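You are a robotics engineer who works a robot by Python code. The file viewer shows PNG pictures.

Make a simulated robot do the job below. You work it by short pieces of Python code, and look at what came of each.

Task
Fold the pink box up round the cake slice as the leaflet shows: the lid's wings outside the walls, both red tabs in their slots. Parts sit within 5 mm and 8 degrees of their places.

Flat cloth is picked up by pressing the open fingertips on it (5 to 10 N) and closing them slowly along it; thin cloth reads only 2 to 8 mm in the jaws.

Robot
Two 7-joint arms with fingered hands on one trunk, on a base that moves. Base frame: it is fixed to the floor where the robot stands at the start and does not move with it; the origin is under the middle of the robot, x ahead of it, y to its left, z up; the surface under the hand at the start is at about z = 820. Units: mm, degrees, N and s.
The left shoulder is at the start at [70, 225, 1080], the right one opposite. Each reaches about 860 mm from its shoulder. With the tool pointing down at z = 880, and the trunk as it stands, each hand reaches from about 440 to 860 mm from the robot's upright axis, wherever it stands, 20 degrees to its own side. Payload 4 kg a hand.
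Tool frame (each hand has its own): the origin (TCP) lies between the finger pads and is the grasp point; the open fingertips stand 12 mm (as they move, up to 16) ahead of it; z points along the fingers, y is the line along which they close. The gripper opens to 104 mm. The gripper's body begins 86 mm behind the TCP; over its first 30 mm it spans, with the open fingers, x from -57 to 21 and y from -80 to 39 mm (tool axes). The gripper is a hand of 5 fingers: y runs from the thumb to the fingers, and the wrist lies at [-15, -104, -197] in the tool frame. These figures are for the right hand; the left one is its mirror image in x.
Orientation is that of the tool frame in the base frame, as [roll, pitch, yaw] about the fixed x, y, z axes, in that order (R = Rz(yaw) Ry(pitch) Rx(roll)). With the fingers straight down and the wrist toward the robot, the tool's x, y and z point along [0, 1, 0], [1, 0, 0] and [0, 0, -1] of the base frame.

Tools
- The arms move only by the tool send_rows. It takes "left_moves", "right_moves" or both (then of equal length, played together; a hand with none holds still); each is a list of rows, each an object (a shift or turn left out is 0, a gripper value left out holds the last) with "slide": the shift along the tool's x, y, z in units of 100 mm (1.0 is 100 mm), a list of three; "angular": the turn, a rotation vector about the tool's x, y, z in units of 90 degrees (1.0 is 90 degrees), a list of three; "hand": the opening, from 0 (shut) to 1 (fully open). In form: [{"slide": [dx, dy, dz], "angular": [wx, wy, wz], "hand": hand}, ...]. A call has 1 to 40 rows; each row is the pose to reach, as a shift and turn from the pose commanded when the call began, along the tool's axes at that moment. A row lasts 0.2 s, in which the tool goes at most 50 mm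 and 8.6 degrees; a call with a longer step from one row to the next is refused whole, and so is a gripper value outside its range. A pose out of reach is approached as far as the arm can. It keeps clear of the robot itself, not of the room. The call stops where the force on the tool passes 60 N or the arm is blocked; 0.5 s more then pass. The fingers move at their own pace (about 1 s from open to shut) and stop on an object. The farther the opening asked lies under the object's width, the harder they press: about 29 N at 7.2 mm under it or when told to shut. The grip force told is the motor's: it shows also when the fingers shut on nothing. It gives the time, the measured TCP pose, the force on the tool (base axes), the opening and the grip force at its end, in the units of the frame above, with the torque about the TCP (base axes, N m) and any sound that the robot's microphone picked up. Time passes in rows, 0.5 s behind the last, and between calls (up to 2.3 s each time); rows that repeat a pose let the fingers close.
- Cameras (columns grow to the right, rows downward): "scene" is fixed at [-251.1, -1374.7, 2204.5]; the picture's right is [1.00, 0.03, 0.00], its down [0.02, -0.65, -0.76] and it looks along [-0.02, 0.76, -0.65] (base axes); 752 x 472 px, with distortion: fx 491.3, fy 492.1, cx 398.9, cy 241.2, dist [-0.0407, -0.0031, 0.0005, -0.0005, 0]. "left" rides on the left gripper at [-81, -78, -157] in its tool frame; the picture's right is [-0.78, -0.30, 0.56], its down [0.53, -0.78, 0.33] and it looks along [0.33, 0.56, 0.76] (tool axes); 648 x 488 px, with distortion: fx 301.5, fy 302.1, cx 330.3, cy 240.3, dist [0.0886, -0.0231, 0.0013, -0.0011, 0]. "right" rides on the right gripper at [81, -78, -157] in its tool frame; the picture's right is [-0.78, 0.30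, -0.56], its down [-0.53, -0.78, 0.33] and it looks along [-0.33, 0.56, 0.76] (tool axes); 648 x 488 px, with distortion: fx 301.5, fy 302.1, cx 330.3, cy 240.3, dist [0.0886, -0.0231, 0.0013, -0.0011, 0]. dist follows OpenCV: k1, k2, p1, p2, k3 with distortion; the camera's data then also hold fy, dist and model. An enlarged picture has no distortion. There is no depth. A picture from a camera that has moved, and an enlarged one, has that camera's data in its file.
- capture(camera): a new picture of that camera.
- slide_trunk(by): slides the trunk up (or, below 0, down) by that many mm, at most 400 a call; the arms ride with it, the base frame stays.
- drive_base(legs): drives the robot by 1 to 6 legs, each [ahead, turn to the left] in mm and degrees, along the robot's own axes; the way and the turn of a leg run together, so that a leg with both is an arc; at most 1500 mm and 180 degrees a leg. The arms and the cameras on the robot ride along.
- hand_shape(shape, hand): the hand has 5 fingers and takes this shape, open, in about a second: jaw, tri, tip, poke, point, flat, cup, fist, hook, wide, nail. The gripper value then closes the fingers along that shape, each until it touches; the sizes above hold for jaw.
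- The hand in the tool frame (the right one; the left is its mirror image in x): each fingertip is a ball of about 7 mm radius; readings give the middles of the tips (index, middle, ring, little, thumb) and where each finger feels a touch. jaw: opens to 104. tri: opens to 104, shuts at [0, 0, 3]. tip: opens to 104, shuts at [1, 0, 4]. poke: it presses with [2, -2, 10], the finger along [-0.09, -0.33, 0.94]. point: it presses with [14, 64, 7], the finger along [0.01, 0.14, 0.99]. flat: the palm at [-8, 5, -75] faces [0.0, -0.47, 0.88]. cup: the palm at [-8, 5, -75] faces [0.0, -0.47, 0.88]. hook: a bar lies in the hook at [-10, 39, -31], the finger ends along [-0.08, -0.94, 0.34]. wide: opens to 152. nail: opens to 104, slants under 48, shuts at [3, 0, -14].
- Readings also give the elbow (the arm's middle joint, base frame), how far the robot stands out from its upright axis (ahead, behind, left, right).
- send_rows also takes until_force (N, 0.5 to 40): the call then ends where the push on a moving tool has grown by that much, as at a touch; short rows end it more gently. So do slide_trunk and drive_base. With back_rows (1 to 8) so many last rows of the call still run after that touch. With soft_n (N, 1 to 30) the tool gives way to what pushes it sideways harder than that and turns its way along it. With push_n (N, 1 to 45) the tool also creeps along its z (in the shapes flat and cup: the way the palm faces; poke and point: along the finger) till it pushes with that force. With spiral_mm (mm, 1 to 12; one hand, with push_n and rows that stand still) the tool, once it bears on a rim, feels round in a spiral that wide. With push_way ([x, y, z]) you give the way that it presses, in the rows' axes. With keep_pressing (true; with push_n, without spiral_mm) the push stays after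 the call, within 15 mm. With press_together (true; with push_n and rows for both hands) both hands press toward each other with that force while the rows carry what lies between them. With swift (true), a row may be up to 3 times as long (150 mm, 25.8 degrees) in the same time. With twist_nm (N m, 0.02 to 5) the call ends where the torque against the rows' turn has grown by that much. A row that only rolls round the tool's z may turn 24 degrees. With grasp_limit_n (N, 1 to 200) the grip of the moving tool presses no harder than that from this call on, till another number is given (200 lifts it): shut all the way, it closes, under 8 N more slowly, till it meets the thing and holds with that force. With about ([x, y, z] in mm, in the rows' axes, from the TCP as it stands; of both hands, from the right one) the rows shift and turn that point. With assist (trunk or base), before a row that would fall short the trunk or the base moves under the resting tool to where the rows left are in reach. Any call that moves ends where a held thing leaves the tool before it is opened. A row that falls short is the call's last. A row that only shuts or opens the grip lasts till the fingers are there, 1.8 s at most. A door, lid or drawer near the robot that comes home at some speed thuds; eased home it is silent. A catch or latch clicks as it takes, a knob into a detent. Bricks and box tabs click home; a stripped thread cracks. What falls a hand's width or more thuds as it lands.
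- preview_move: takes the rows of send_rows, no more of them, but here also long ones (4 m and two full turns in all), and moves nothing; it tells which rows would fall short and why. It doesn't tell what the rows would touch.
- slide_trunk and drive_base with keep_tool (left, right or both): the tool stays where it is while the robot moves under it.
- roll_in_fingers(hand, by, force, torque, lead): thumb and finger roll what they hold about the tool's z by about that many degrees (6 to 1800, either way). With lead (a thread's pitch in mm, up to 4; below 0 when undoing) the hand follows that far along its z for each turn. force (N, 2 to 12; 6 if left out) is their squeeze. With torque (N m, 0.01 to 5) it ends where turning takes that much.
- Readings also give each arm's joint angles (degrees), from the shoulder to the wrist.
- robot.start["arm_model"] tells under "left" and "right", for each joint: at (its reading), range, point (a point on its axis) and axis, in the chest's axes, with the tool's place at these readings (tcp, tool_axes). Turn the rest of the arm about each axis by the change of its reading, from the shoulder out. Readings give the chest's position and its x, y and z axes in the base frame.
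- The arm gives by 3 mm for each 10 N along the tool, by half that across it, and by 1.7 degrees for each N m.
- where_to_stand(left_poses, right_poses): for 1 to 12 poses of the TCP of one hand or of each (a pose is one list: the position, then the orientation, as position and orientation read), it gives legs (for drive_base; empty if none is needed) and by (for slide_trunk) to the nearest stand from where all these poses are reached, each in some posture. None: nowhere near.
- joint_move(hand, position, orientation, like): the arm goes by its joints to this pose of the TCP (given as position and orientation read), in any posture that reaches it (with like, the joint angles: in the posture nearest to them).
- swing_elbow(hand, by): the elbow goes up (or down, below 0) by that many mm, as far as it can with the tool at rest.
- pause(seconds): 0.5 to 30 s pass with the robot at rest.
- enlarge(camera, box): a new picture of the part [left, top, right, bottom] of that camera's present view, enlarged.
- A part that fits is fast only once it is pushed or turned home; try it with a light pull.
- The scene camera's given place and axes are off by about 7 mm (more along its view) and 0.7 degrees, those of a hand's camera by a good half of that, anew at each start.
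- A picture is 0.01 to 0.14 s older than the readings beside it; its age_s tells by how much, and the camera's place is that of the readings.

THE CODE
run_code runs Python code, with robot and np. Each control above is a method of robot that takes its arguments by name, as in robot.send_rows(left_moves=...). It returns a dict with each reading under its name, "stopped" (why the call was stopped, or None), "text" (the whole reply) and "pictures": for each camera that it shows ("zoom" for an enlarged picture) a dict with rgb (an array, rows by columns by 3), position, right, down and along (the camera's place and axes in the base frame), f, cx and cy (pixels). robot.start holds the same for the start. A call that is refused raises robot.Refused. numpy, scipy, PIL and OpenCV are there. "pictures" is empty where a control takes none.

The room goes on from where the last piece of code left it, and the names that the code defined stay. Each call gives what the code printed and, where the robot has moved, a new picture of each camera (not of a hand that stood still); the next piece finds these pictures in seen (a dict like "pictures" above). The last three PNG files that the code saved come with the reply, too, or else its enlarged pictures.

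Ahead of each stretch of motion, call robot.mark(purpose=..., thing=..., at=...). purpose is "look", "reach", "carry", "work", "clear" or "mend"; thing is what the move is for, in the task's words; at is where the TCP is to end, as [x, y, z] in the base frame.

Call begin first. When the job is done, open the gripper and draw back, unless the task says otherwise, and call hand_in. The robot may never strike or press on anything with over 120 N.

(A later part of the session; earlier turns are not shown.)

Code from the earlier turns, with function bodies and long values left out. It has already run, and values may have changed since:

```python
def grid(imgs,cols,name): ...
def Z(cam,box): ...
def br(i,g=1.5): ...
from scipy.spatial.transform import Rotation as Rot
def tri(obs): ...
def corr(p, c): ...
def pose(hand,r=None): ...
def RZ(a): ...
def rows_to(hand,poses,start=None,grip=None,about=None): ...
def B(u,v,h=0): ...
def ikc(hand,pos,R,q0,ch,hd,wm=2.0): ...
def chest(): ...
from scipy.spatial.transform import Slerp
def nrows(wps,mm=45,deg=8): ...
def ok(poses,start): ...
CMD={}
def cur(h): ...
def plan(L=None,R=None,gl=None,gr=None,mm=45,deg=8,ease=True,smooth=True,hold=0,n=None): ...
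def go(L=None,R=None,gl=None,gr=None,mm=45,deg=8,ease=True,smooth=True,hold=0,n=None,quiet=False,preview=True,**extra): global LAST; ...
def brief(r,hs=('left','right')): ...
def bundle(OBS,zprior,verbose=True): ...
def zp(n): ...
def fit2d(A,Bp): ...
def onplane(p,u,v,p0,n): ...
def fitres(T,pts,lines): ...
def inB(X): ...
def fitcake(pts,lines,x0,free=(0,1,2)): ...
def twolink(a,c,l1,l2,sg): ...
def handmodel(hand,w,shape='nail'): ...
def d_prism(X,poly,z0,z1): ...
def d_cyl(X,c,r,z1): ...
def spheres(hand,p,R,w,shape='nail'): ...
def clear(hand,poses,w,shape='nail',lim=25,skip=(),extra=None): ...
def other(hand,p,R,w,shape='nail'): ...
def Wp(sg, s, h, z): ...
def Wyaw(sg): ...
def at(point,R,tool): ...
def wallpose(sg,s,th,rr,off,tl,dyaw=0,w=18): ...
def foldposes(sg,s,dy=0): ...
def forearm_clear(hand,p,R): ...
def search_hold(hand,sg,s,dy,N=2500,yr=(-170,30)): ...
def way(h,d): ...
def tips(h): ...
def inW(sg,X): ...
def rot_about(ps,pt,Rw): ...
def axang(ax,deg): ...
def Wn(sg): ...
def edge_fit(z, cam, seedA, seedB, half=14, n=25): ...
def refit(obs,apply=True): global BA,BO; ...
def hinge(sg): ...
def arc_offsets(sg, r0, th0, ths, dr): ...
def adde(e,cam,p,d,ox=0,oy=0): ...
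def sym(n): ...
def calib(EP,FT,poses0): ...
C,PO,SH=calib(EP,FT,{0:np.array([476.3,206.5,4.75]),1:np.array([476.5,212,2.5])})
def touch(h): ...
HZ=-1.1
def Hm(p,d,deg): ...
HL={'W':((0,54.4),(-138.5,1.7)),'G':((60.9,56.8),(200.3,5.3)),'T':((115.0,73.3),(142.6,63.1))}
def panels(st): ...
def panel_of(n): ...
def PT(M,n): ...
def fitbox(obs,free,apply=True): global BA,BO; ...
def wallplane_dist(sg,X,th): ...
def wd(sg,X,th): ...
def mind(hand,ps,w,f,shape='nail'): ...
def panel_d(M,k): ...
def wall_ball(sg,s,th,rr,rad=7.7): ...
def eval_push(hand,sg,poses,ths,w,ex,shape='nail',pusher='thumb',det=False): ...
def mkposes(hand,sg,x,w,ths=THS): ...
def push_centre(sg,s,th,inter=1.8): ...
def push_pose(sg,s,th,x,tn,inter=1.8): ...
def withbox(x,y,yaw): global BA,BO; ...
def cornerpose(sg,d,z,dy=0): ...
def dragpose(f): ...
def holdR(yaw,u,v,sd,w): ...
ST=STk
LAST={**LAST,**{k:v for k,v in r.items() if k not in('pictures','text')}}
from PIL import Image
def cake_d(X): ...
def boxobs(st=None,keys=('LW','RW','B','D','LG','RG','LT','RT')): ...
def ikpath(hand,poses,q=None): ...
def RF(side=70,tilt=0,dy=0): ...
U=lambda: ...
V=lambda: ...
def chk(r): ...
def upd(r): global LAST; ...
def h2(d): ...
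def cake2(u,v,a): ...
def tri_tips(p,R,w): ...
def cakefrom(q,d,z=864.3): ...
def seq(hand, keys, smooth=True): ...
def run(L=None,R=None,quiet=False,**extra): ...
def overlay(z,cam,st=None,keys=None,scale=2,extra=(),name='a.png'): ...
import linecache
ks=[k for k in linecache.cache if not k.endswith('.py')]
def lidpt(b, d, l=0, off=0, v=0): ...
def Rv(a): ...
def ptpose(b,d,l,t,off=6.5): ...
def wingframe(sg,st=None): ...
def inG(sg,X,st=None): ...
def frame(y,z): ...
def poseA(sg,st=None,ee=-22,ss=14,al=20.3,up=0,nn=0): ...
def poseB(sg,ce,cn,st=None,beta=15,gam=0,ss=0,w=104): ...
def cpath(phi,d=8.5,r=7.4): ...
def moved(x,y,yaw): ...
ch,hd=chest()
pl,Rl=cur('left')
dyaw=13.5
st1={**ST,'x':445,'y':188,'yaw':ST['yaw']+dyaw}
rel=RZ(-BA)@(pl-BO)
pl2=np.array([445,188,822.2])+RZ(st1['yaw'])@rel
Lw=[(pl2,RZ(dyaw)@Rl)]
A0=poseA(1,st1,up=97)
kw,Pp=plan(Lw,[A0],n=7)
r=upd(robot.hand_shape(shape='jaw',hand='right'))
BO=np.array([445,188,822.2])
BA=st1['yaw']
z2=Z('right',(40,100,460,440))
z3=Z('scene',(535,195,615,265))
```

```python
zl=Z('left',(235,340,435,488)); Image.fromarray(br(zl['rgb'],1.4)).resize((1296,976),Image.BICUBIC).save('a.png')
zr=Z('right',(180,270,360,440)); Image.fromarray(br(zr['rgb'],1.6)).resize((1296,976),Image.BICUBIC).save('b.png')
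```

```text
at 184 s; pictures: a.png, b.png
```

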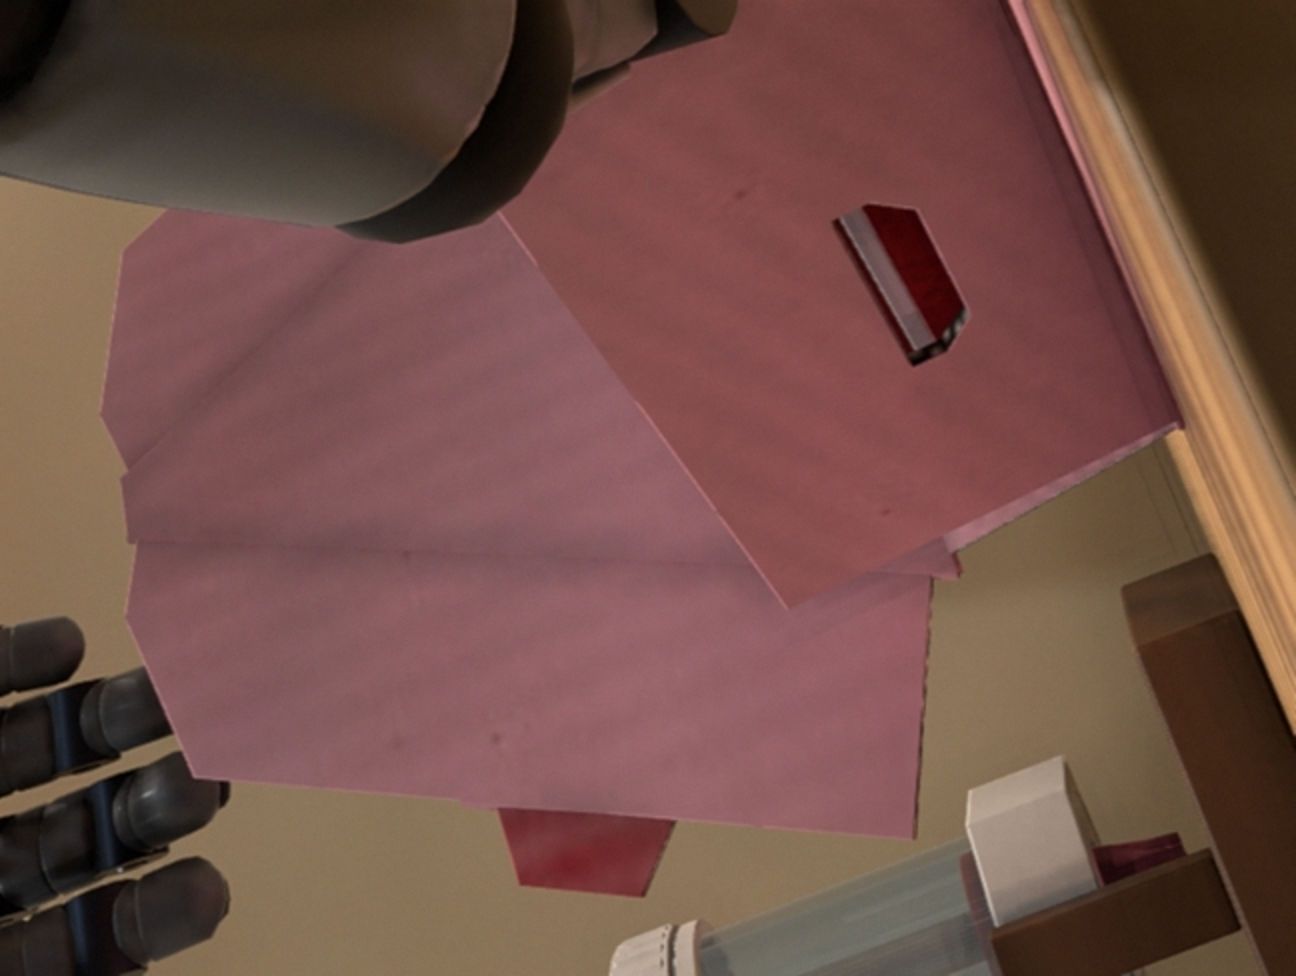

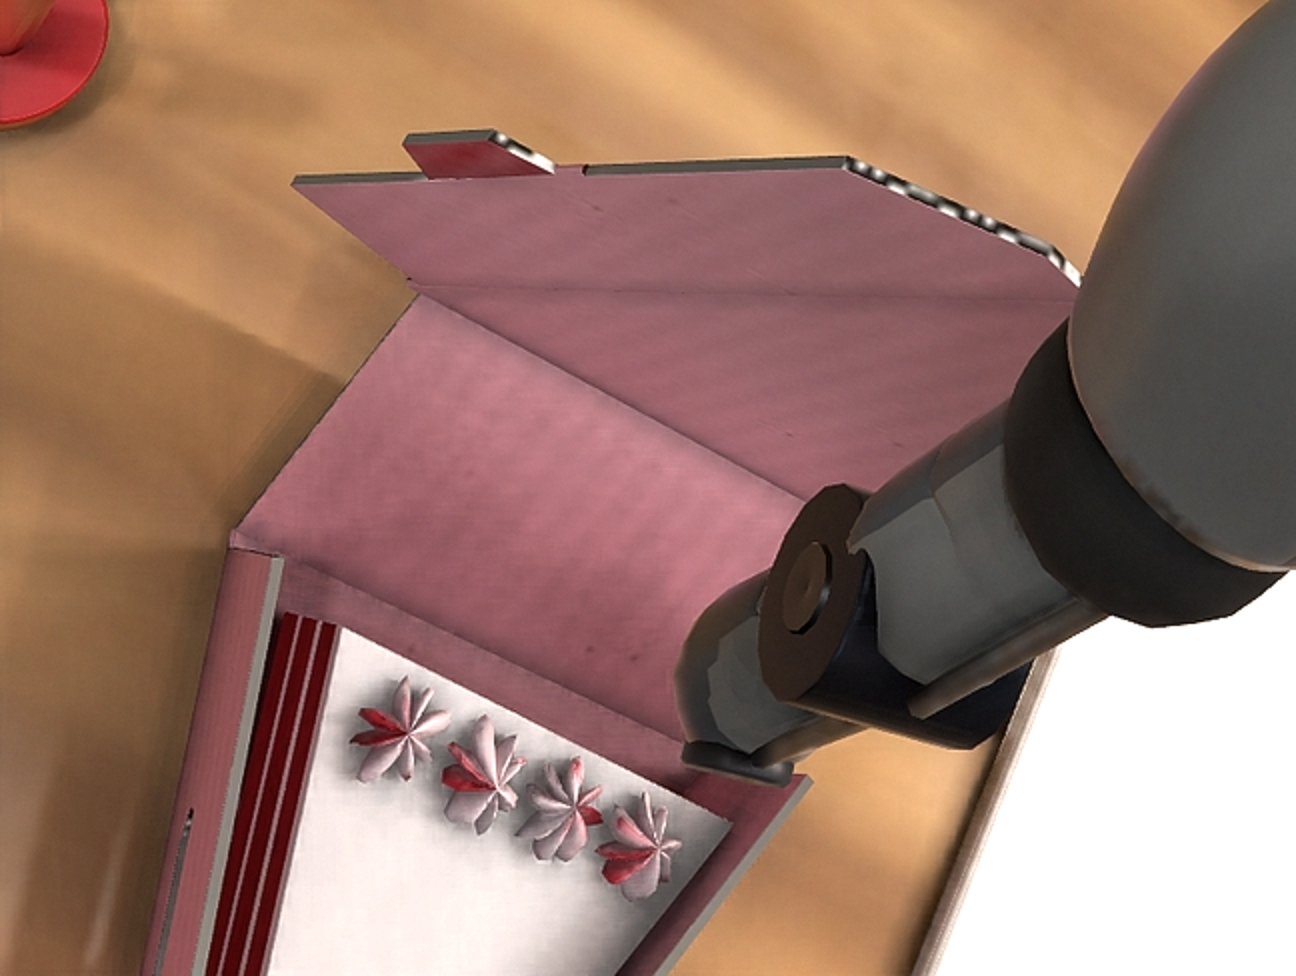

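```python
dl=h2({'LGbo':(914,837),'LGfo':(194,776),'LGch':(126,612),'TipL':(128,542),'TipR':(121,478),'RGch':(101,413),'RGfo':(123,251),'LT2':(643,896),'LT3':(520,884),'LT1':(673,821),'LT4':(499,810),'LWbo_':(788,607),'LidL':(957,579)})
dr=h2({'LGbo':(291,184),'LGfo':(845,168),'LT2':(403,143),'LT3':(490,140),'LT1':(430,179),'LT4':(548,173),'LidL':(407,284),'FbL':(237,529),'LWbo':(284,561),'RWbo':(805,776),'LGch':(1046,259)})
ds=h2({'RWfo_':(396,568),'RWbo_':(891,667),'FbR_':(852,830),'LWbo':(772,456),'RGbo_':(1096,750)})
fitbox([(zl,'left',dl,0,0),(zr,'right',dr,0,0),(z3,'scene',ds,0,0)],['x','y','yaw','B','D','LW','RW'])
cakefrom(corr(zr,C['right']),h2({'BL':(339,627),'BR':(730,821)}))
print([ (v.round(2)) for v in wingframe(1)])
```

```text
{'x': '445.5±0.2', 'y': '184.3±0.2', 'yaw': '3.8±0.1', 'B': '39.0±0.2', 'D': '45.8±0.4', 'LW': '87.0±0.4', 'RW': '100.4±0.6'} res [-0.8, 0.5, 0.7, 0.1, 0.1, 1.7, 0.4, -0.1, 0.2, 0.1, -0.1, 0.6, 0.2, 0.4, -0.2, 0.4, 0.4, 0.1, 0.2, 0.2, -0.2, -0.2, -0.4, 1.1, -0.2, -0.1, 1.3, -0.3, -0.0, 1.0, 0.5, 0.1, 0.2, 0.2, 0.4, -0.0, 1.2, 0.5, 0.7, -0.1, -1.2, 1.2, 0.5, 0.2, -1.2, 0.0, 0.2, 0.9, 0.1, 0.6, -0.1, 0.7, -0.5, 0.1, 0.6, -0.3, 0.8, 0.1]
cake [-45.6   0.2  -0.9] [-0.   0.1  0.  -0.1]
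[array([494.23, 255.87, 927.1 ]), array([-0.03,  0.94,  0.35]), array([ 0.11, -0.34,  0.93]), array([-0.99, -0.07,  0.09])]
at 184 s; pictures: none, as the robot has not moved
```

```python
stA={**ST,'B':48,'D':51.5,'LW':52,'RW':55}
A1=poseA(1,stA); print('A',A1[0].round(1),inG(1,A1[0]))
for beta in(15,22,30):
    Bs=[poseB(1,*cpath(ph),stA,beta) for ph in(-10,0,45,90,120,150)]
    print(beta,clear('left',Bs,104,'jaw',lim=45,skip=('cake',),extra={**boxobs(stA,keys=('LW','RW','D')),**other('right',*A1,2,'jaw')}))
pl,Rl=cur('left'); BS=poseB(1,24,-6,stA,22)
sl=Slerp([0,1],Rot.from_matrix([Rl,BS[1]])); print(np.degrees((Rot.from_matrix(Rl).inv()*Rot.from_matrix(BS[1])).magnitude()))
for f in(0,.25,.5,.75,1): print(f,sl(f).as_matrix().T.round(2).tolist())
print(BS[0].round(), inB(BS[0]))
```

```text
A [471.1 228.8 938.8] [-20.6  17.7  25.8]
15 {'stick': (24.2, 'index2', 0), 'LW': (31.2, 'curl', 5), 'D': (25.6, 'indextip', 5), 'otherhand': (6.2, 'indextip', 5)}
22 {'stick': (26.8, 'index3', 1), 'LW': (24.3, 'curl', 5), 'D': (25.6, 'indextip', 5), 'otherhand': (6.2, 'indextip', 5)}
30 {'stick': (28.4, 'index3', 1), 'LW': (16.2, 'curl', 5), 'D': (25.6, 'indextip', 5), 'otherhand': (6.2, 'indextip', 5)}
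147.7003917060053
0 [[0.34, 0.01, 0.94], [0.03, -1.0, 0.0], [0.94, 0.03, -0.34]]
0.25 [[0.56, 0.52, 0.64], [0.22, -0.84, 0.49], [0.8, -0.13, -0.59]]
0.5 [[0.59, 0.8, 0.08], [0.49, -0.44, 0.75], [0.63, -0.4, -0.66]]
0.75 [[0.43, 0.74, -0.52], [0.74, 0.04, 0.67], [0.51, -0.68, -0.53]]
1 [[0.13, 0.36, -0.92], [0.87, 0.41, 0.28], [0.48, -0.84, -0.25]]
[420. 255. 929.] [-20.8  72.1 106.8]
at 184 s; pictures: none, as the robot has not moved
```

```python
def poseB(sg,ce,cn,st=None,beta=15,gam=0,ss=0,tip=(0.8,59.3,3.4),fr=None):
    o,e,s,n=fr or wingframe(sg,st); b=np.radians(beta); g=np.radians(gam)
    z=-((e*np.cos(g)+s*np.sin(g))*np.cos(b)+n*np.sin(b)); R=frame(-n,z)
    return at(o+ce*e+cn*n+ss*s,R,(tip[0]*sg,tip[1],tip[2]))
pl,Rl=cur('left'); BS=poseB(1,21,-10,stA)
sl=Slerp([0,1],Rot.from_matrix([Rl,BS[1]])); S=lambda f:sl(f).as_matrix()
kL=[((pl,Rl),50,2),((pl-U()*6,Rl),100,2),((pl-U()*42+[0,0,6],S(.03)),104,2),((B(-178,30,75),S(.2)),104,3),((B(-135,75,125),S(.47)),104,5),((B(-75,92,125),S(.8)),104,6),((BS[0]-U()*12+V()*3+[0,0,3],S(.97)),104,3),(BS,104,2)]
sL=seq('left',kL)
A_rest=poseA(1); stm={**ST,'B':43.5,'D':48.6}
kR=[(poseA(1,up=60),80,2),(poseA(1,up=15),40,3),(A_rest,14,2),(A_rest,0,2),(A_rest,0,4),(poseA(1,stm),0,2),(A1,0,2),(A1,0,8)]
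sR=seq('right',kR); print(len(sL[0]),len(sR[0]))
for i,(a,w,b,wr) in enumerate(zip(*sL,*sR)):
    st={**stA} if i>14 else {**ST,'LW':52,'RW':55}
    print(i,inB(a[0]),round(w),clear('left',[a],w,'tri',lim=28,extra={**boxobs(st,keys=('LW','RW','D','LG','LT')),**other('right',*b,max(wr,2),'jaw')}),'|',{k:v for k,v in clear('right',[b],wr,'jaw',lim=8,extra=boxobs(st,keys=('D','LG','RG'))).items() if v[1]!='curl'})
kw={'left_moves':rows_to('left',sL[0],cur('left')),'right_moves':rows_to('right',sR[0],cur('right'))}
print(robot.preview_move(**kw)['text'][:400])
print(max(np.degrees((Rot.from_matrix(a[1]).inv()*Rot.from_matrix(b[1])).magnitude()) for a,b in zip(sL[0][:-1],sL[0][1:])))
```

```text
25 25
0 [-136.4    3.4   26. ] 30 {'table': (12.7, 'indextip', 0), 'cake': (17.0, 'indextip', 0), 'LW': (-8.0, 'thumbtip', 0), 'RW': (-6.0, 'indextip', 0)} | {}
1 [-136.4    3.4   26. ] 50 {'table': (12.7, 'indextip', 0), 'cake': (25.6, 'indextip', 0), 'LW': (-0.9, 'thumbtip', 0), 'RW': (-8.2, 'index3', 0)} | {}
2 [-138.1    3.4   26. ] 75 {'table': (12.7, 'indextip', 0), 'LW': (6.4, 'thumb2', 0), 'RW': (1.4, 'indextip', 0)} | {}
3 [-142.4    3.4   26. ] 100 {'table': (12.7, 'indextip', 0), 'LW': (15.2, 'thumb2', 0), 'RW': (12.3, 'indextip', 0)} | {}
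4 [-161.5    3.4   27.8] 102 {'table': (16.4, 'indextip', 0), 'LW': (24.9, 'thumb', 0), 'RW': (17.0, 'indextip', 0)} | {}
5 [-178.4    3.4   32. ] 104 {'table': (27.7, 'indextip', 0), 'RW': (25.2, 'indextip', 0)} | {}
6 [-178.9    8.3   42.6] 104 {'RW': (22.5, 'indextip', 0)} | {}
7 [-178.6   19.1   59.6] 104 {} | {}
8 [-178.   30.   75.] 104 {} | {'LG': (-0.6, 'thumbtip', 0)}
9 [-174.6   39.8   87.9] 104 {} | {'LG': (-0.6, 'thumbtip', 0)}
10 [-166.8   50.2  101.2] 104 {} | {'LG': (-0.6, 'thumbtip', 0)}
11 [-156.4   60.2  113.1] 104 {} | {'LG': (-0.6, 'thumbtip', 0)}
12 [-145.2   68.8  121.7] 104 {} | {'LG': (-0.6, 'thumbtip', 0)}
13 [-135.   75.  125.] 104 {} | {'D': (-5.8, 'index3', 0), 'LG': (-5.8, 'index3', 0)}
14 [-125.9   79.6  125. ] 104 {} | {'D': (-7.8, 'index', 0), 'LG': (-7.8, 'index', 0)}
15 [-116.7   83.8  125. ] 104 {} | {'LG': (-5.1, 'thumbtip', 0)}
16 [-107.3   87.5  125. ] 104 {'otherhand': (25.7, 'indextip', 0)} | {'LG': (-0.6, 'thumbtip', 0)}
17 [-97.3  90.3 125. ] 104 {'otherhand': (19.4, 'indextip', 0)} | {'LG': (-0.6, 'thumbtip', 0)}
18 [-86.6  91.9 125. ] 104 {'otherhand': (15.6, 'indextip', 0)} | {'LG': (-0.6, 'thumbtip', 0)}
19 [-75.  92. 125.] 104 {'otherhand': (16.9, 'indextip', 0)} | {'LG': (-0.6, 'thumbtip', 0)}
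20 [-60.   88.8 121.6] 104 {'otherhand': (23.7, 'indextip', 0)} | {'LG': (-0.6, 'thumbtip', 0)}
21 [-43.2  83.4 114.8] 104 {'LG': (25.3, 'indextip', 0), 'LT': (17.7, 'indextip', 0), 'otherhand': (27.5, 'indextip', 0)} | {'LG': (-0.6, 'thumbtip', 0)}
22 [-30.7  79.3 110. ] 104 {'stick': (27.2, 'index3', 0), 'LG': (18.7, 'indextip', 0), 'LT': (9.5, 'indextip', 0), 'otherhand': (23.8, 'indextip', 0)} | {'LG': (-0.6, 'thumbtip', 0)}
23 [-23.2  77.4 107.9] 104 {'stick': (23.2, 'index3', 0), 'LG': (16.7, 'indextip', 0), 'LT': (7.1, 'indextip', 0), 'otherhand': (20.9, 'indextip', 0)} | {'LG': (-0.6, 'thumbtip', 0)}
24 [-18.7  76.3 107. ] 104 {'stick': (21.0, 'index3', 0), 'LG': (16.9, 'indextip', 0), 'LT': (7.9, 'indextip', 0), 'otherhand': (20.6, 'indextip', 0)} | {'LG': (-0.6, 'thumbtip', 0)}
every row is in reach
left fingertips at the last pose, as now bent (base frame): [[434.0, 256.0, 939.0], [436.0, 264.0, 922.0], [398.0, 325.0, 923.0], [397.0, 333.0, 913.0], [415.0, 254.0, 925.0]]
right fingertips at the last pose, as now bent (base frame): [[528.0, 238.0, 947.0], [530.0, 221.0, 945.0], [532.0, 204.0, 949.0], [527.0, 189.0, 968.0], [412.0, 224.0, 929.0]]
8.327313060668049
at 187 s; pictures: scene
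```

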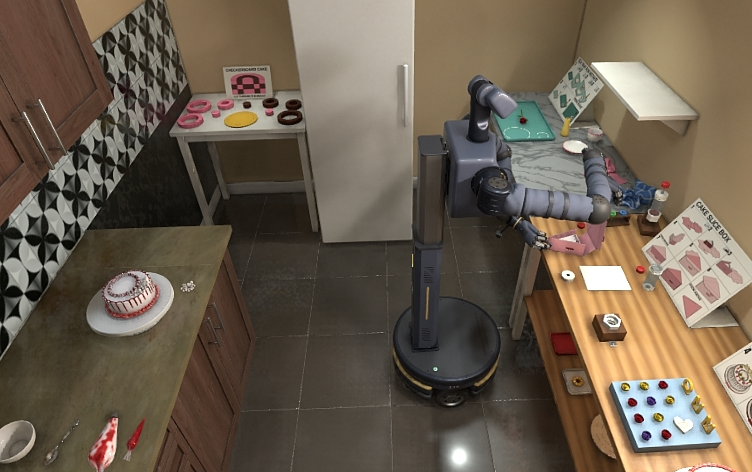

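```python
kL[4]=((B(-135,80,125),S(.47)),104,5); kL[5]=((B(-75,98,123),S(.8)),104,6)
sL=seq('left',kL)
robot.mark(purpose='reach',thing='left wing and its red tab',at=BS[0].round().tolist())
r=run(L=sL,R=sR,grasp_limit_n=20); chk(r)
ST.update(B=48,D=51.5,LW=52,RW=55)
print('L',[inG(1,t) for t in tips('left')[:2]],'R',[inG(1,t) for t in tips('right')])
zl=Z('left',(270,130,450,310)); Image.fromarray(br(zl['rgb'],1.5)).resize((1296,976),Image.BICUBIC).save('a.png')
zr=Z('right',(220,200,400,380)); Image.fromarray(br(zr['rgb'],1.6)).resize((1296,976),Image.BICUBIC).save('b.png')
```

```text
time: 193.5 | left_position: [422.0, 260.6, 928.5] | left_orientation: [139.4, 67.8, 69.7] | left_wrist_force: [0.8, -0.1, -0.7] | left_torque: [-0.02, 0.03, -0.02] | left_grip_width: 98.2 | left_grip_force: 0.0 | left_fingertips: [[-9.0, 58.0, 3.0], [8.4, 59.9, 3.4], [25.5, -7.1, -55.8], [36.2, -8.8, -62.3], [-0.1, -58.4, 2.4]] | left_joint angles: [8.7, 37.3, -42.9, 104.1, -67.3, -5.3, 169.0] | right_position: [471.0, 228.7, 939.0] | right_orientation: [170.6, -0.2, 94.1] | right_wrist_force: [-1.3, 0.1, -1.1] | right_torque: [0.03, -0.01, 0.01] | right_grip_width: 0.0 | right_grip_force: 19.7 | right_fingertips: [[2.1, 6.4, 4.3], [-11.1, 4.0, 2.8], [-29.0, 0.5, 0.3], [-42.9, 3.2, -11.6], [-0.2, -5.6, 1.7]] | right_touch: [[4.2, 2.0, 4.4], [-10.4, 0.5, 3.3], [-25.8, -3.8, -1.0], -, [-1.2, -1.1, 3.6]] | right_joint angles: [74.8, 16.7, -97.8, 100.5, 26.2, -81.8, 95.0] | left joints allow a turn about the tool's z of: [0.0, -200.0] | right joints allow a turn about the tool's z of: [110.0, -70.0]
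L [array([21.9,  8.5, -8.8]), array([ 22. ,  -8.8, -10.7])] R [array([-21.5,   9.5,  -6.2]), array([-33.3,  15.4,  -4. ]), array([-49.4,  23.9,  -0.5]), array([-58.3,  39.8,  -3.3]), array([-22.8,  12.8,   5.7])]
at 194 s; pictures: scene, right, left, a.png, b.png
```

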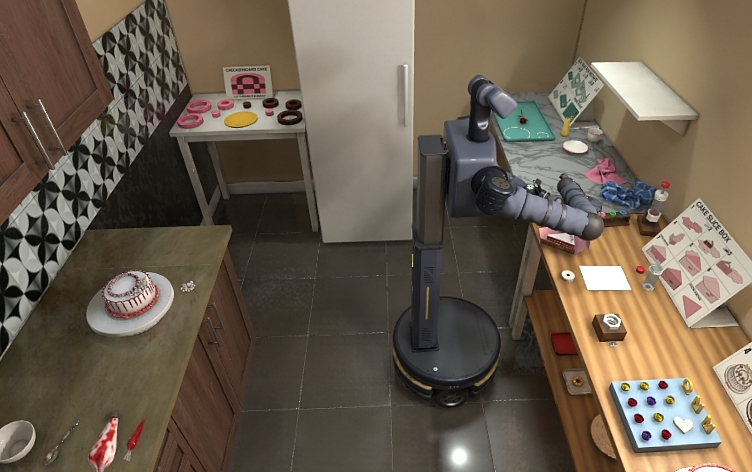

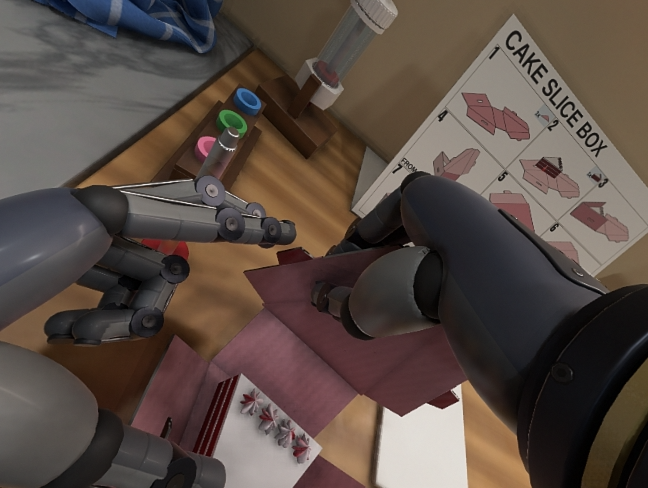

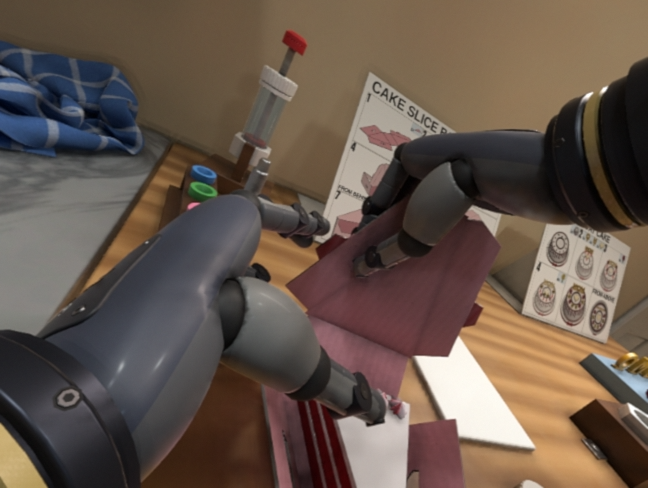

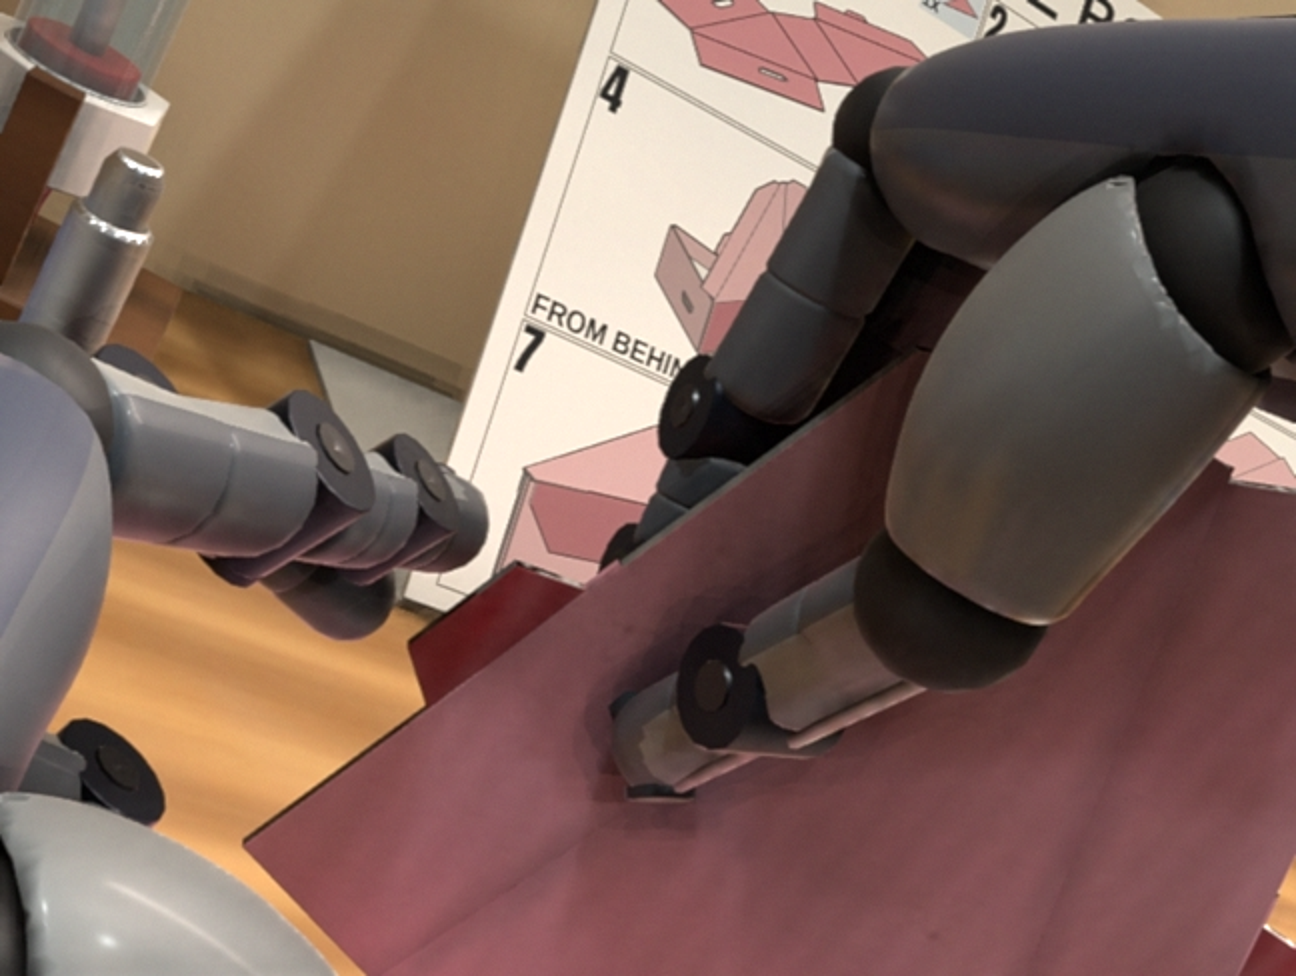

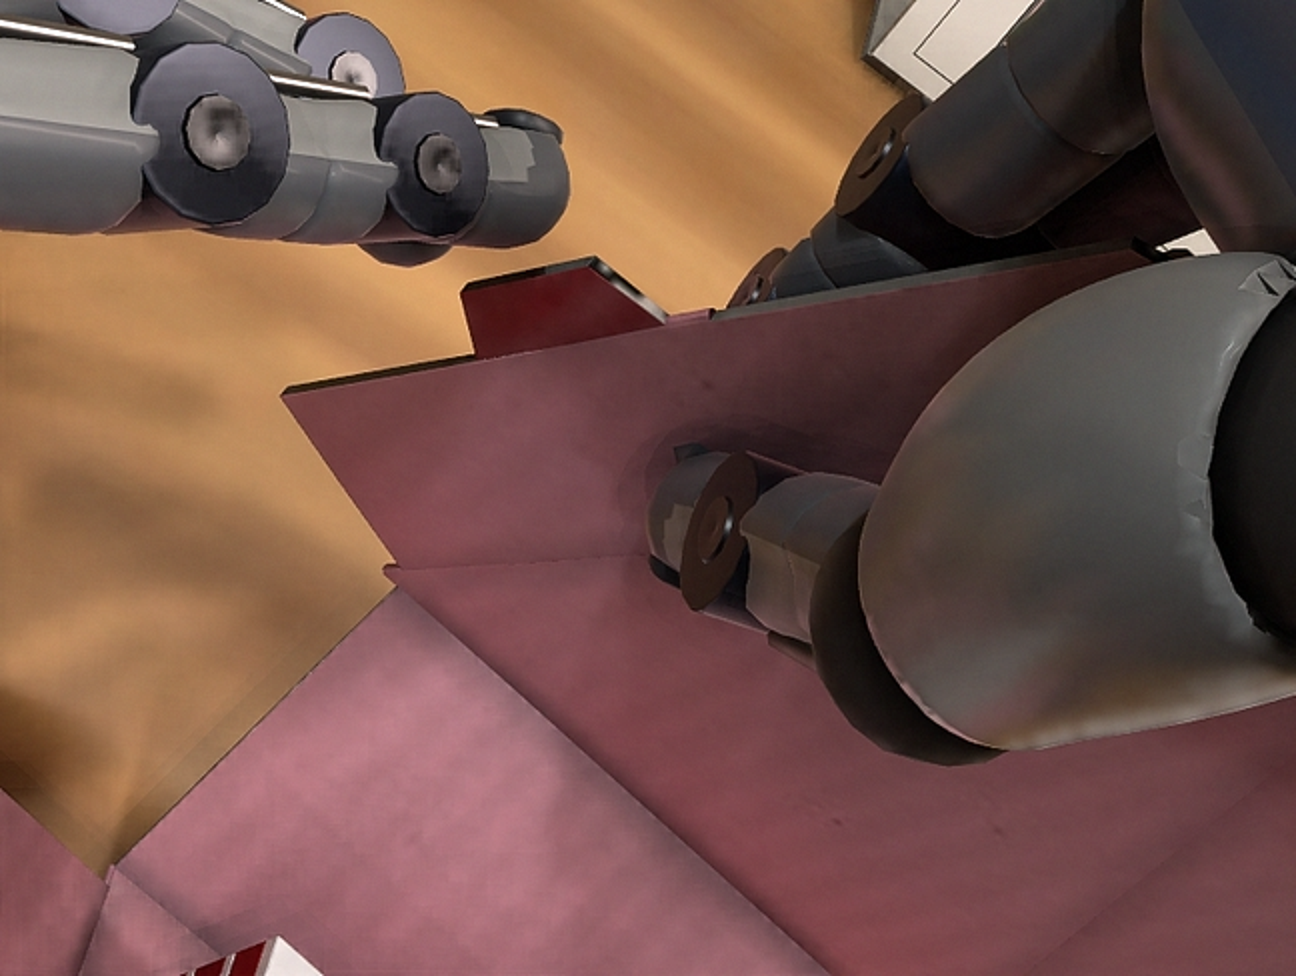

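```python
zr2=Z('right',(120,300,480,488)); zl2=Z('left',(250,200,520,488))
grid([br(zr2['rgb'],1.4),br(zl2['rgb'],1.4)],2,'c.png')
dl=h2({'LGbo':(244,845),'LT2':(408,646),'LT3':(522,569),'LT1':(425,708),'LT4':(582,590),'LGfo':(927,351)})
dr=h2({'LGbo':(281,397),'LT2':(461,295),'LT3':(590,268),'LT1':(474,359),'LT4':(663,325),'LGfo':(1135,250),'LidL':(385,574),'FbL':(114,866)})
ST.update(yaw=-5)
fitbox([(zl,'left',dl,0,0),(zr,'right',dr,0,0)],['x','y','yaw','B','D','LG'])
print('L',[inG(1,t) for t in tips('left')[:2]],'R',[inG(1,t) for t in tips('right')])
ql=corr(zl,C['left']); qr=corr(zr,C['right'])
for k in('LT1','LT2','LT3','LT4'): X,e=tri([(ql,*dl[k]),(qr,*dr[k])]); print(k,inG(1,X),e)
X,e=tri([(ql,*h2({'a':(436,522)})['a']),(qr,*h2({'a':(505,180)})['a'])]); print('left index seen',inG(1,X),e)
```

```text
{'x': '430.3±1.0', 'y': '193.7±0.7', 'yaw': '-9.5±1.1', 'B': '54.4±0.7', 'D': '37.9±0.8', 'LG': '0.7±1.6'} res [0.3, 0.4, -0.1, 0.5, -0.8, -0.0, 0.4, 0.6, 0.6, 0.5, -0.3, 0.3, -0.1, -0.5, -0.3, -0.8, -0.3, -0.5, 0.0, -0.1, 0.1, -0.1, 0.9, 0.1, -0.4, 0.6, 0.3, -0.5]
L [array([19.8,  5.2,  0.2]), array([ 20.8, -12. ,  -2.3])] R [array([-22.9,   5.3,  -7.9]), array([-35.1,  10.9,  -8.5]), array([-51.8,  18.9,  -8.8]), array([-60.2,  34.8, -13.1]), array([-27.3,   8. ,   3.4])]
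LT1 [  0.3 -14.4   1.4] [0.3, 0.3]
LT2 [ 9.6 -9.1  1.8] [0.5, 0.5]
LT3 [ 9.2 10.8  1.9] [0.0, 0.0]
LT4 [ 0.5 14.7  1.2] [0.4, 0.4]
left index seen [21.5  6.4  1. ] [0.4, 0.4]
at 194 s; pictures: c.png
```

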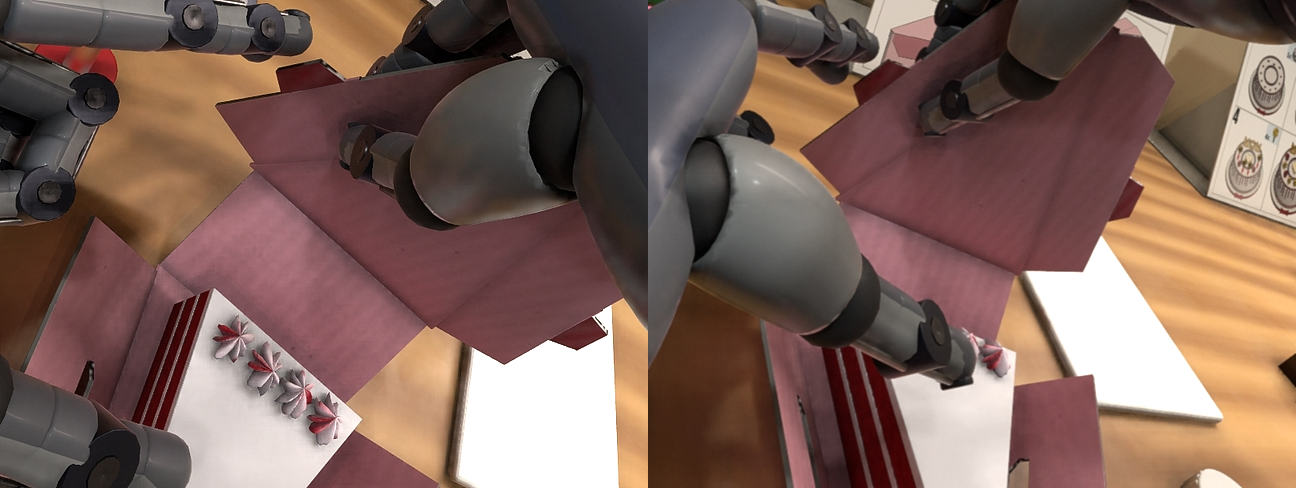

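```python
FR=wingframe(1); o,e_,s_,n_=FR
off=np.array([1.7,1.2,0.4])   # seen minus FK, in (e,s,n)
FR=(o-off[0]*e_-off[1]*s_-off[2]*n_,e_,s_,n_)
pl,Rl=cur('left'); z=Rl[:,2]; print('beta',np.degrees(np.arcsin(-z@n_)).round(1),'gam',np.degrees(np.arctan2(-z@s_,-z@e_)).round(1),'x.s',(Rl[:,0]@s_).round(2))
TIPL=(-0.3,59,3.2)
exR=other('right',*pose('right'),2,'jaw')
for ce,cn,beta,gam in((9,-9,22,0),(12,5,26,0),(8,15,32,0),(-1,14,40,0),(-1,14,50,0),(-1,14,50,8)):
    ps=poseB(1,ce,cn,None,beta,gam,tip=TIPL,fr=FR)
    print(ce,cn,beta,clear('left',[ps],104,'tri',lim=40,extra={**boxobs(keys=('LW','RW','D')),**exR}), robot.preview_move(left_moves=rows_to('left',[ps],cur('left')))['text'][:150].split('\n')[0])
```

```text
beta 29.2 gam 0.5 x.s -1.0
9 -9 22 {'stick': (20.4, 'index2', 0), 'LW': (38.7, 'curl', 0), 'D': (35.8, 'indextip', 0), 'otherhand': (8.9, 'indextip', 0)} every row is in reach
12 5 26 {'stick': (30.7, 'index', 0), 'LW': (39.8, 'curl', 0), 'D': (38.1, 'indextip', 0), 'otherhand': (14.7, 'indextip', 0)} every row is in reach
8 15 32 {'stick': (39.6, 'index3', 0), 'LW': (32.3, 'curl', 0), 'D': (36.1, 'indextip', 0), 'otherhand': (17.9, 'indextip', 0)} every row is in reach
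-1 14 40 {'cake': (33.7, 'thumbtip', 0), 'LW': (18.3, 'curl', 0), 'D': (27.3, 'indextip', 0), 'otherhand': (11.3, 'indextip', 0)} every row is in reach
-1 14 50 {'cake': (29.3, 'thumbtip', 0), 'LW': (13.0, 'curl', 0), 'D': (27.4, 'indextip', 0), 'otherhand': (11.3, 'indextip', 0)} every row is in reach
-1 14 50 {'cake': (17.8, 'thumbtip', 0), 'LW': (13.6, 'curl', 0), 'D': (26.3, 'indextip', 0), 'otherhand': (10.4, 'indextip', 0)} every row is in reach
at 194 s; pictures: scene
```

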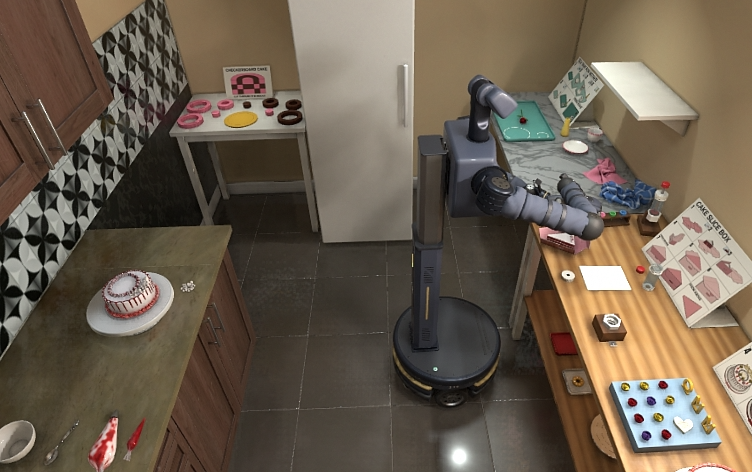

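```python
CMD['left']=pose('left')
def PB(ce,cn,beta=29,ss=0): return poseB(1,ce,cn,None,beta,0,ss,tip=TIPL,fr=FR)
P=[PB(19,-7,28,-1),PB(14,-10.5,27),PB(9.5,-9.5,27),PB(10,-4,28),PB(11.3,1.5),PB(11.8,7)]
robot.mark(purpose='work',thing='left red tab: bend it inward',at=P[-1][0].round().tolist())
r=run(L=(P,None)); chk(r)
def inF(X,fr): d=np.array(X)-fr[0]; return np.array([d@fr[1],d@fr[2],d@fr[3]]).round(1)
print('L',[inF(t,FR) for t in tips('left')[:2]],r['right_wrist_force'],r['right_fingertips'])
zl=Z('left',(280,190,400,310)); Image.fromarray(br(zl['rgb'],1.5)).resize((1296,976),Image.BICUBIC).save('a.png')
zr=Z('right',(230,205,350,315)); Image.fromarray(br(zr['rgb'],1.8)).resize((1296,976),Image.BICUBIC).save('b.png')
```

```text
time: 195.3 | left_position: [414.8, 251.6, 928.5] | left_orientation: [143.3, 69.1, 74.2] | left_wrist_force: [1.9, -0.2, 1.3] | left_torque: [0.01, 0.01, 0.06] | left_grip_width: 98.3 | left_grip_force: 0.1 | left_fingertips: [[-8.9, 59.4, 2.9], [9.3, 59.4, 4.0], [25.5, -7.1, -55.8], [36.2, -8.8, -62.3], [-0.1, -58.4, 2.4]] | left_touch: [[-8.5, 55.1, 6.7], [8.8, 55.4, 6.3], -, -, -] | left_joint angles: [9.5, 38.2, -46.4, 106.1, -57.4, -9.6, 161.2] | left joints allow a turn about the tool's z of: [360.0, -200.0]
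L [array([13.4,  7.9,  4.8]), array([ 12.6, -10.3,   4.4])] [-0.6, -0.4, -0.9] [[4.3, 5.2, 3.8], [-10.6, 4.6, 3.4], [-27.0, 1.3, 0.0], [-42.9, 3.2, -11.6], [-1.1, -6.7, 2.0]]
at 195 s; pictures: scene, left, a.png, b.png
```

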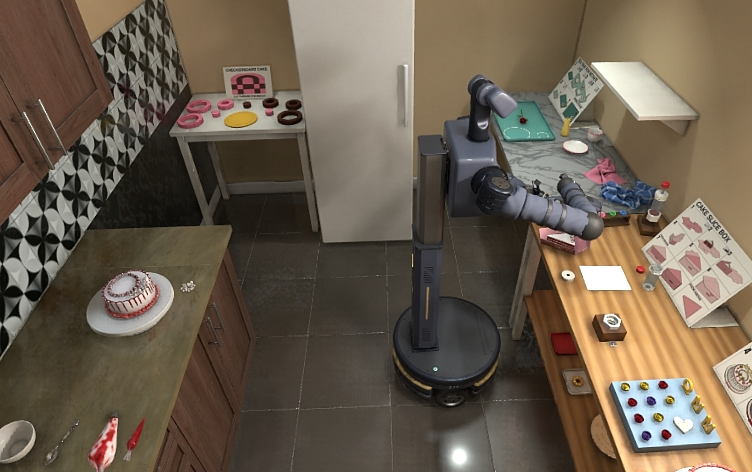

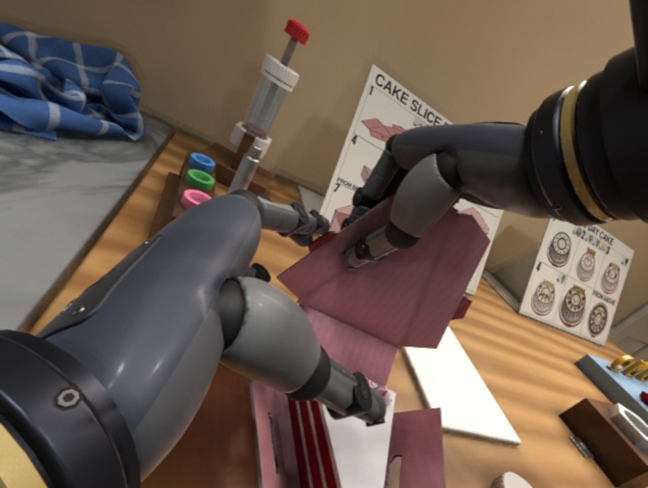

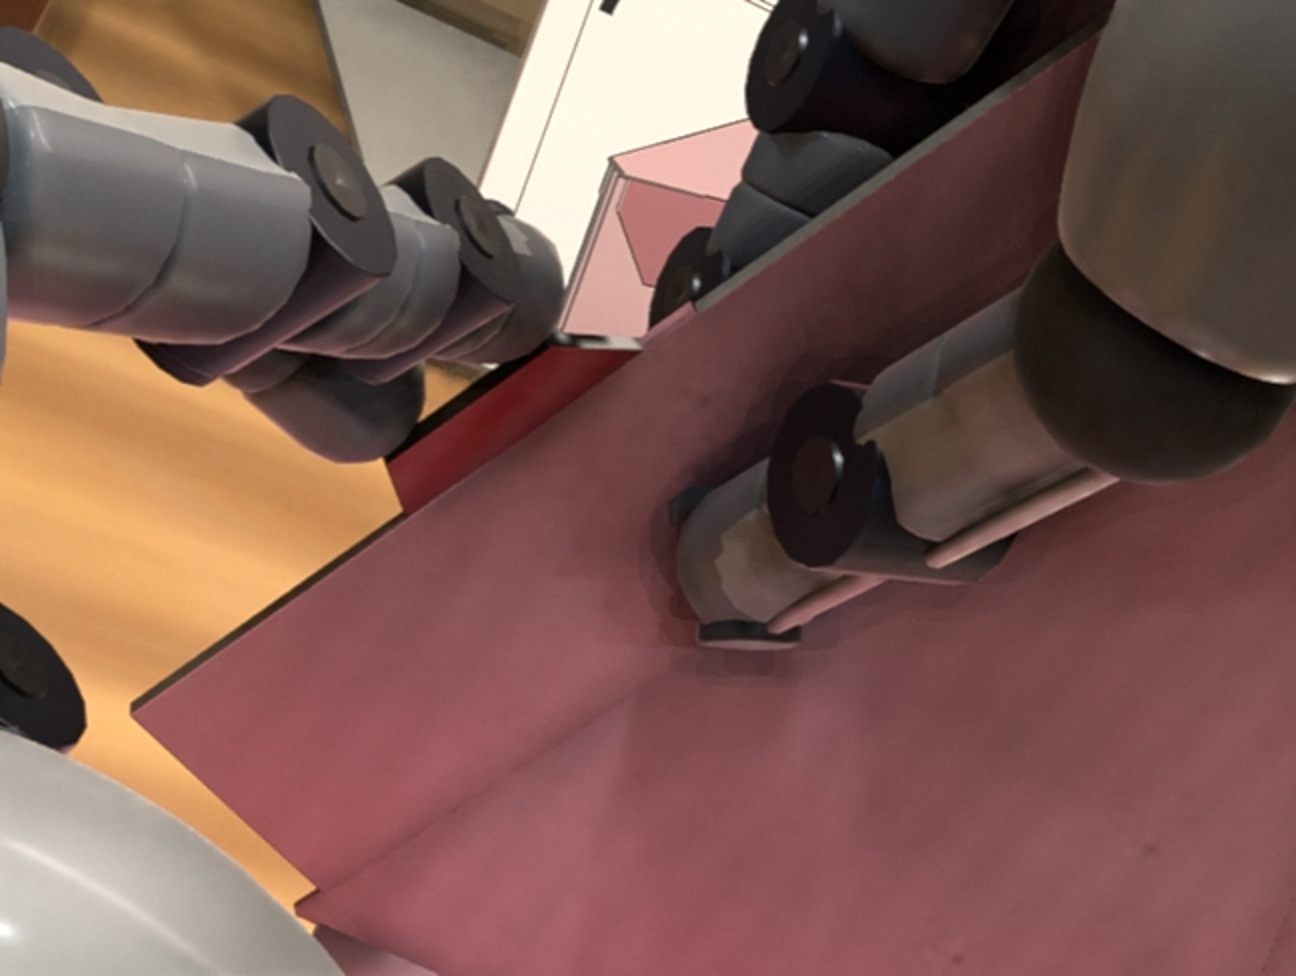

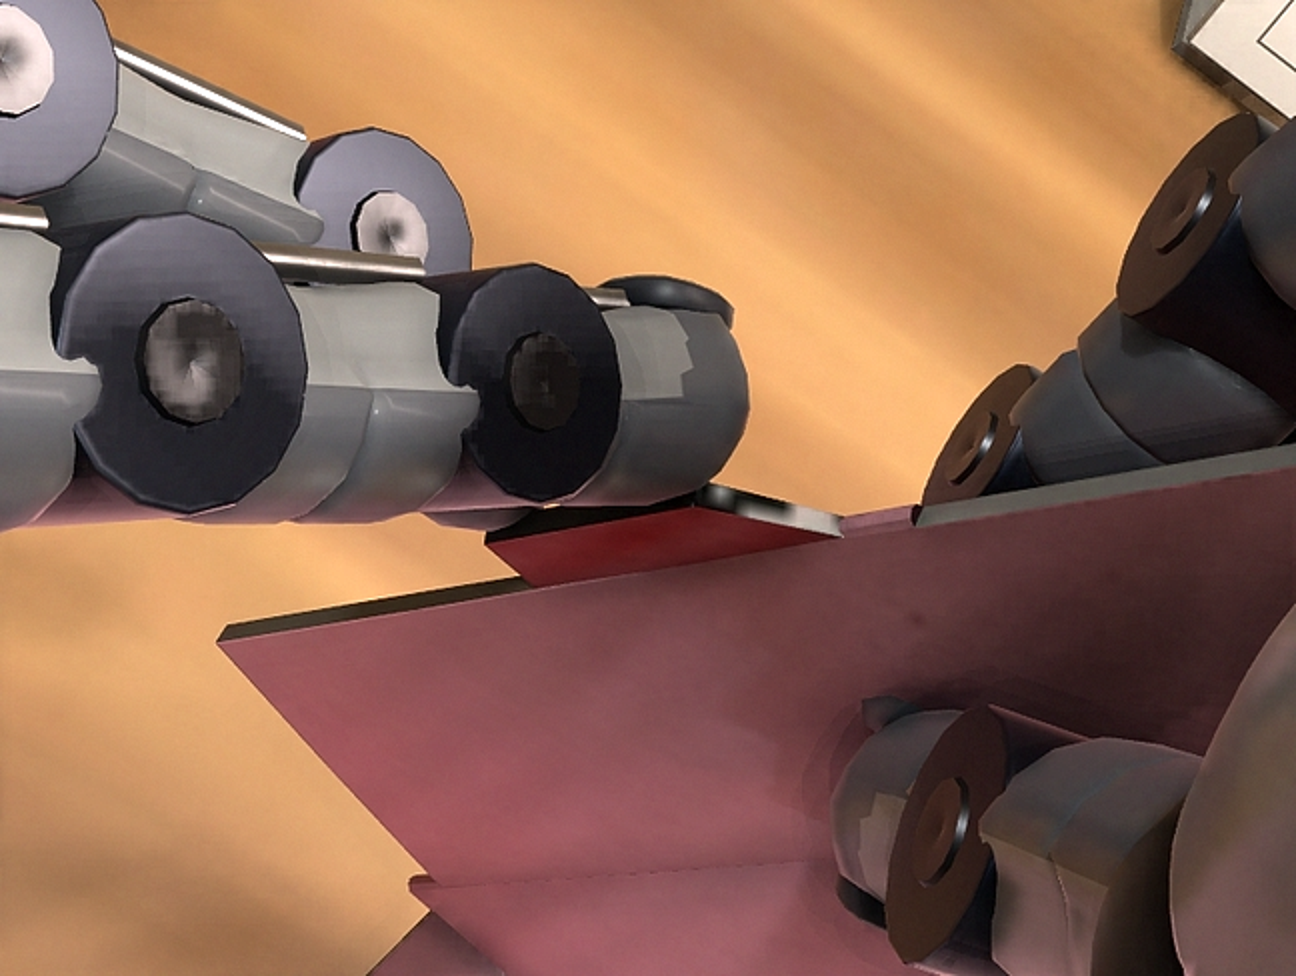

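```python
FS=(FR[0]+off[0]*e_+off[1]*s_+off[2]*n_,e_,s_,n_)   # the seen frame
def tabmeas(dl,dr,fr=None,zl_=None,zr_=None):
    ql=corr(zl_ or zl,C['left']); qr=corr(zr_ or zr,C['right']); out={}
    for k in dl:
        X,e=tri([(ql,*h2(dl)[k]),(qr,*h2(dr)[k])]); out[k]=inF(X,fr or FS); print(k,out[k],e)
    return out
T=tabmeas({'T1':(402,512),'T2':(386,458),'T3':(553,346),'T4':(640,350),'Gbo':(131,714),'Lid':(296,913),'idx':(488,288)},{'T1':(533,586),'T2':(485,543),'T3':(695,506),'T4':(840,537),'Gbo':(217,642),'Lid':(410,888),'idx':(645,398)})
d=(T['T2']+T['T3']-T['T1']-T['T4'])/2; print('tab dir',np.degrees(np.arctan2(d[2],d[0])))
```

```text
T1 [ -1.6 -14.    5.3] [0.2, 0.2]
T2 [ 6.1 -8.7 10.6] [0.2, 0.2]
T3 [ 5.7 10.5 10.2] [0.1, 0.1]
T4 [-2.  14.5  4.8] [0.0, 0.0]
Gbo [ -2.7 -51.5   5.1] [0.0, 0.0]
Lid [-35.9 -60.3  -0.2] [0.1, 0.1]
idx [12.4  8.6  6.9] [0.0, 0.0]
tab dir 34.791773641186154
at 195 s; pictures: none, as the robot has not moved
```

```python
P=[PB(10.3,9),PB(8.4,11.2),PB(6,13.6,30),PB(3.6,15.4,31),PB(1.2,16.2,32)]
robot.mark(purpose='work',thing='left red tab: bend it inward',at=P[-1][0].round().tolist())
r=run(L=(P,None)); chk(r)
print('L',[inF(t,FR) for t in tips('left')[:2]],r['right_wrist_force'],r['right_fingertips'])
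zl=Z('left',(280,190,400,310)); Image.fromarray(br(zl['rgb'],1.5)).resize((1296,976),Image.BICUBIC).save('a.png')
zr=Z('right',(230,215,350,325)); Image.fromarray(br(zr['rgb'],1.8)).resize((1296,976),Image.BICUBIC).save('b.png')
```

```text
time: 196.7 | left_position: [403.4, 240.0, 924.6] | left_orientation: [139.8, 69.4, 73.9] | left_wrist_force: [-0.3, 1.8, 0.5] | left_torque: [0.0, 0.02, 0.05] | left_grip_width: 97.0 | left_grip_force: 0.1 | left_fingertips: [[-8.8, 56.8, 2.5], [8.5, 57.7, 4.1], [25.5, -7.1, -55.8], [36.2, -8.8, -62.3], [-0.1, -58.4, 2.4]] | left_touch: [-, [10.4, 61.4, 10.6], -, -, -] | left_joint angles: [2.1, 32.2, -40.2, 107.2, -54.7, -9.4, 150.7] | left joints allow a turn about the tool's z of: [310.0, -200.0]
L [array([ 1.8,  9.1, 18.5]), array([ 0.9, -8.3, 16.8])] [0.4, -1.0, -0.3] [[7.0, 5.0, 3.9], [-10.6, 4.6, 3.4], [-27.0, 1.3, 0.0], [-42.9, 3.2, -11.6], [-0.3, -6.6, 1.9]]
at 199 s; pictures: scene, left, a.png, b.png
```

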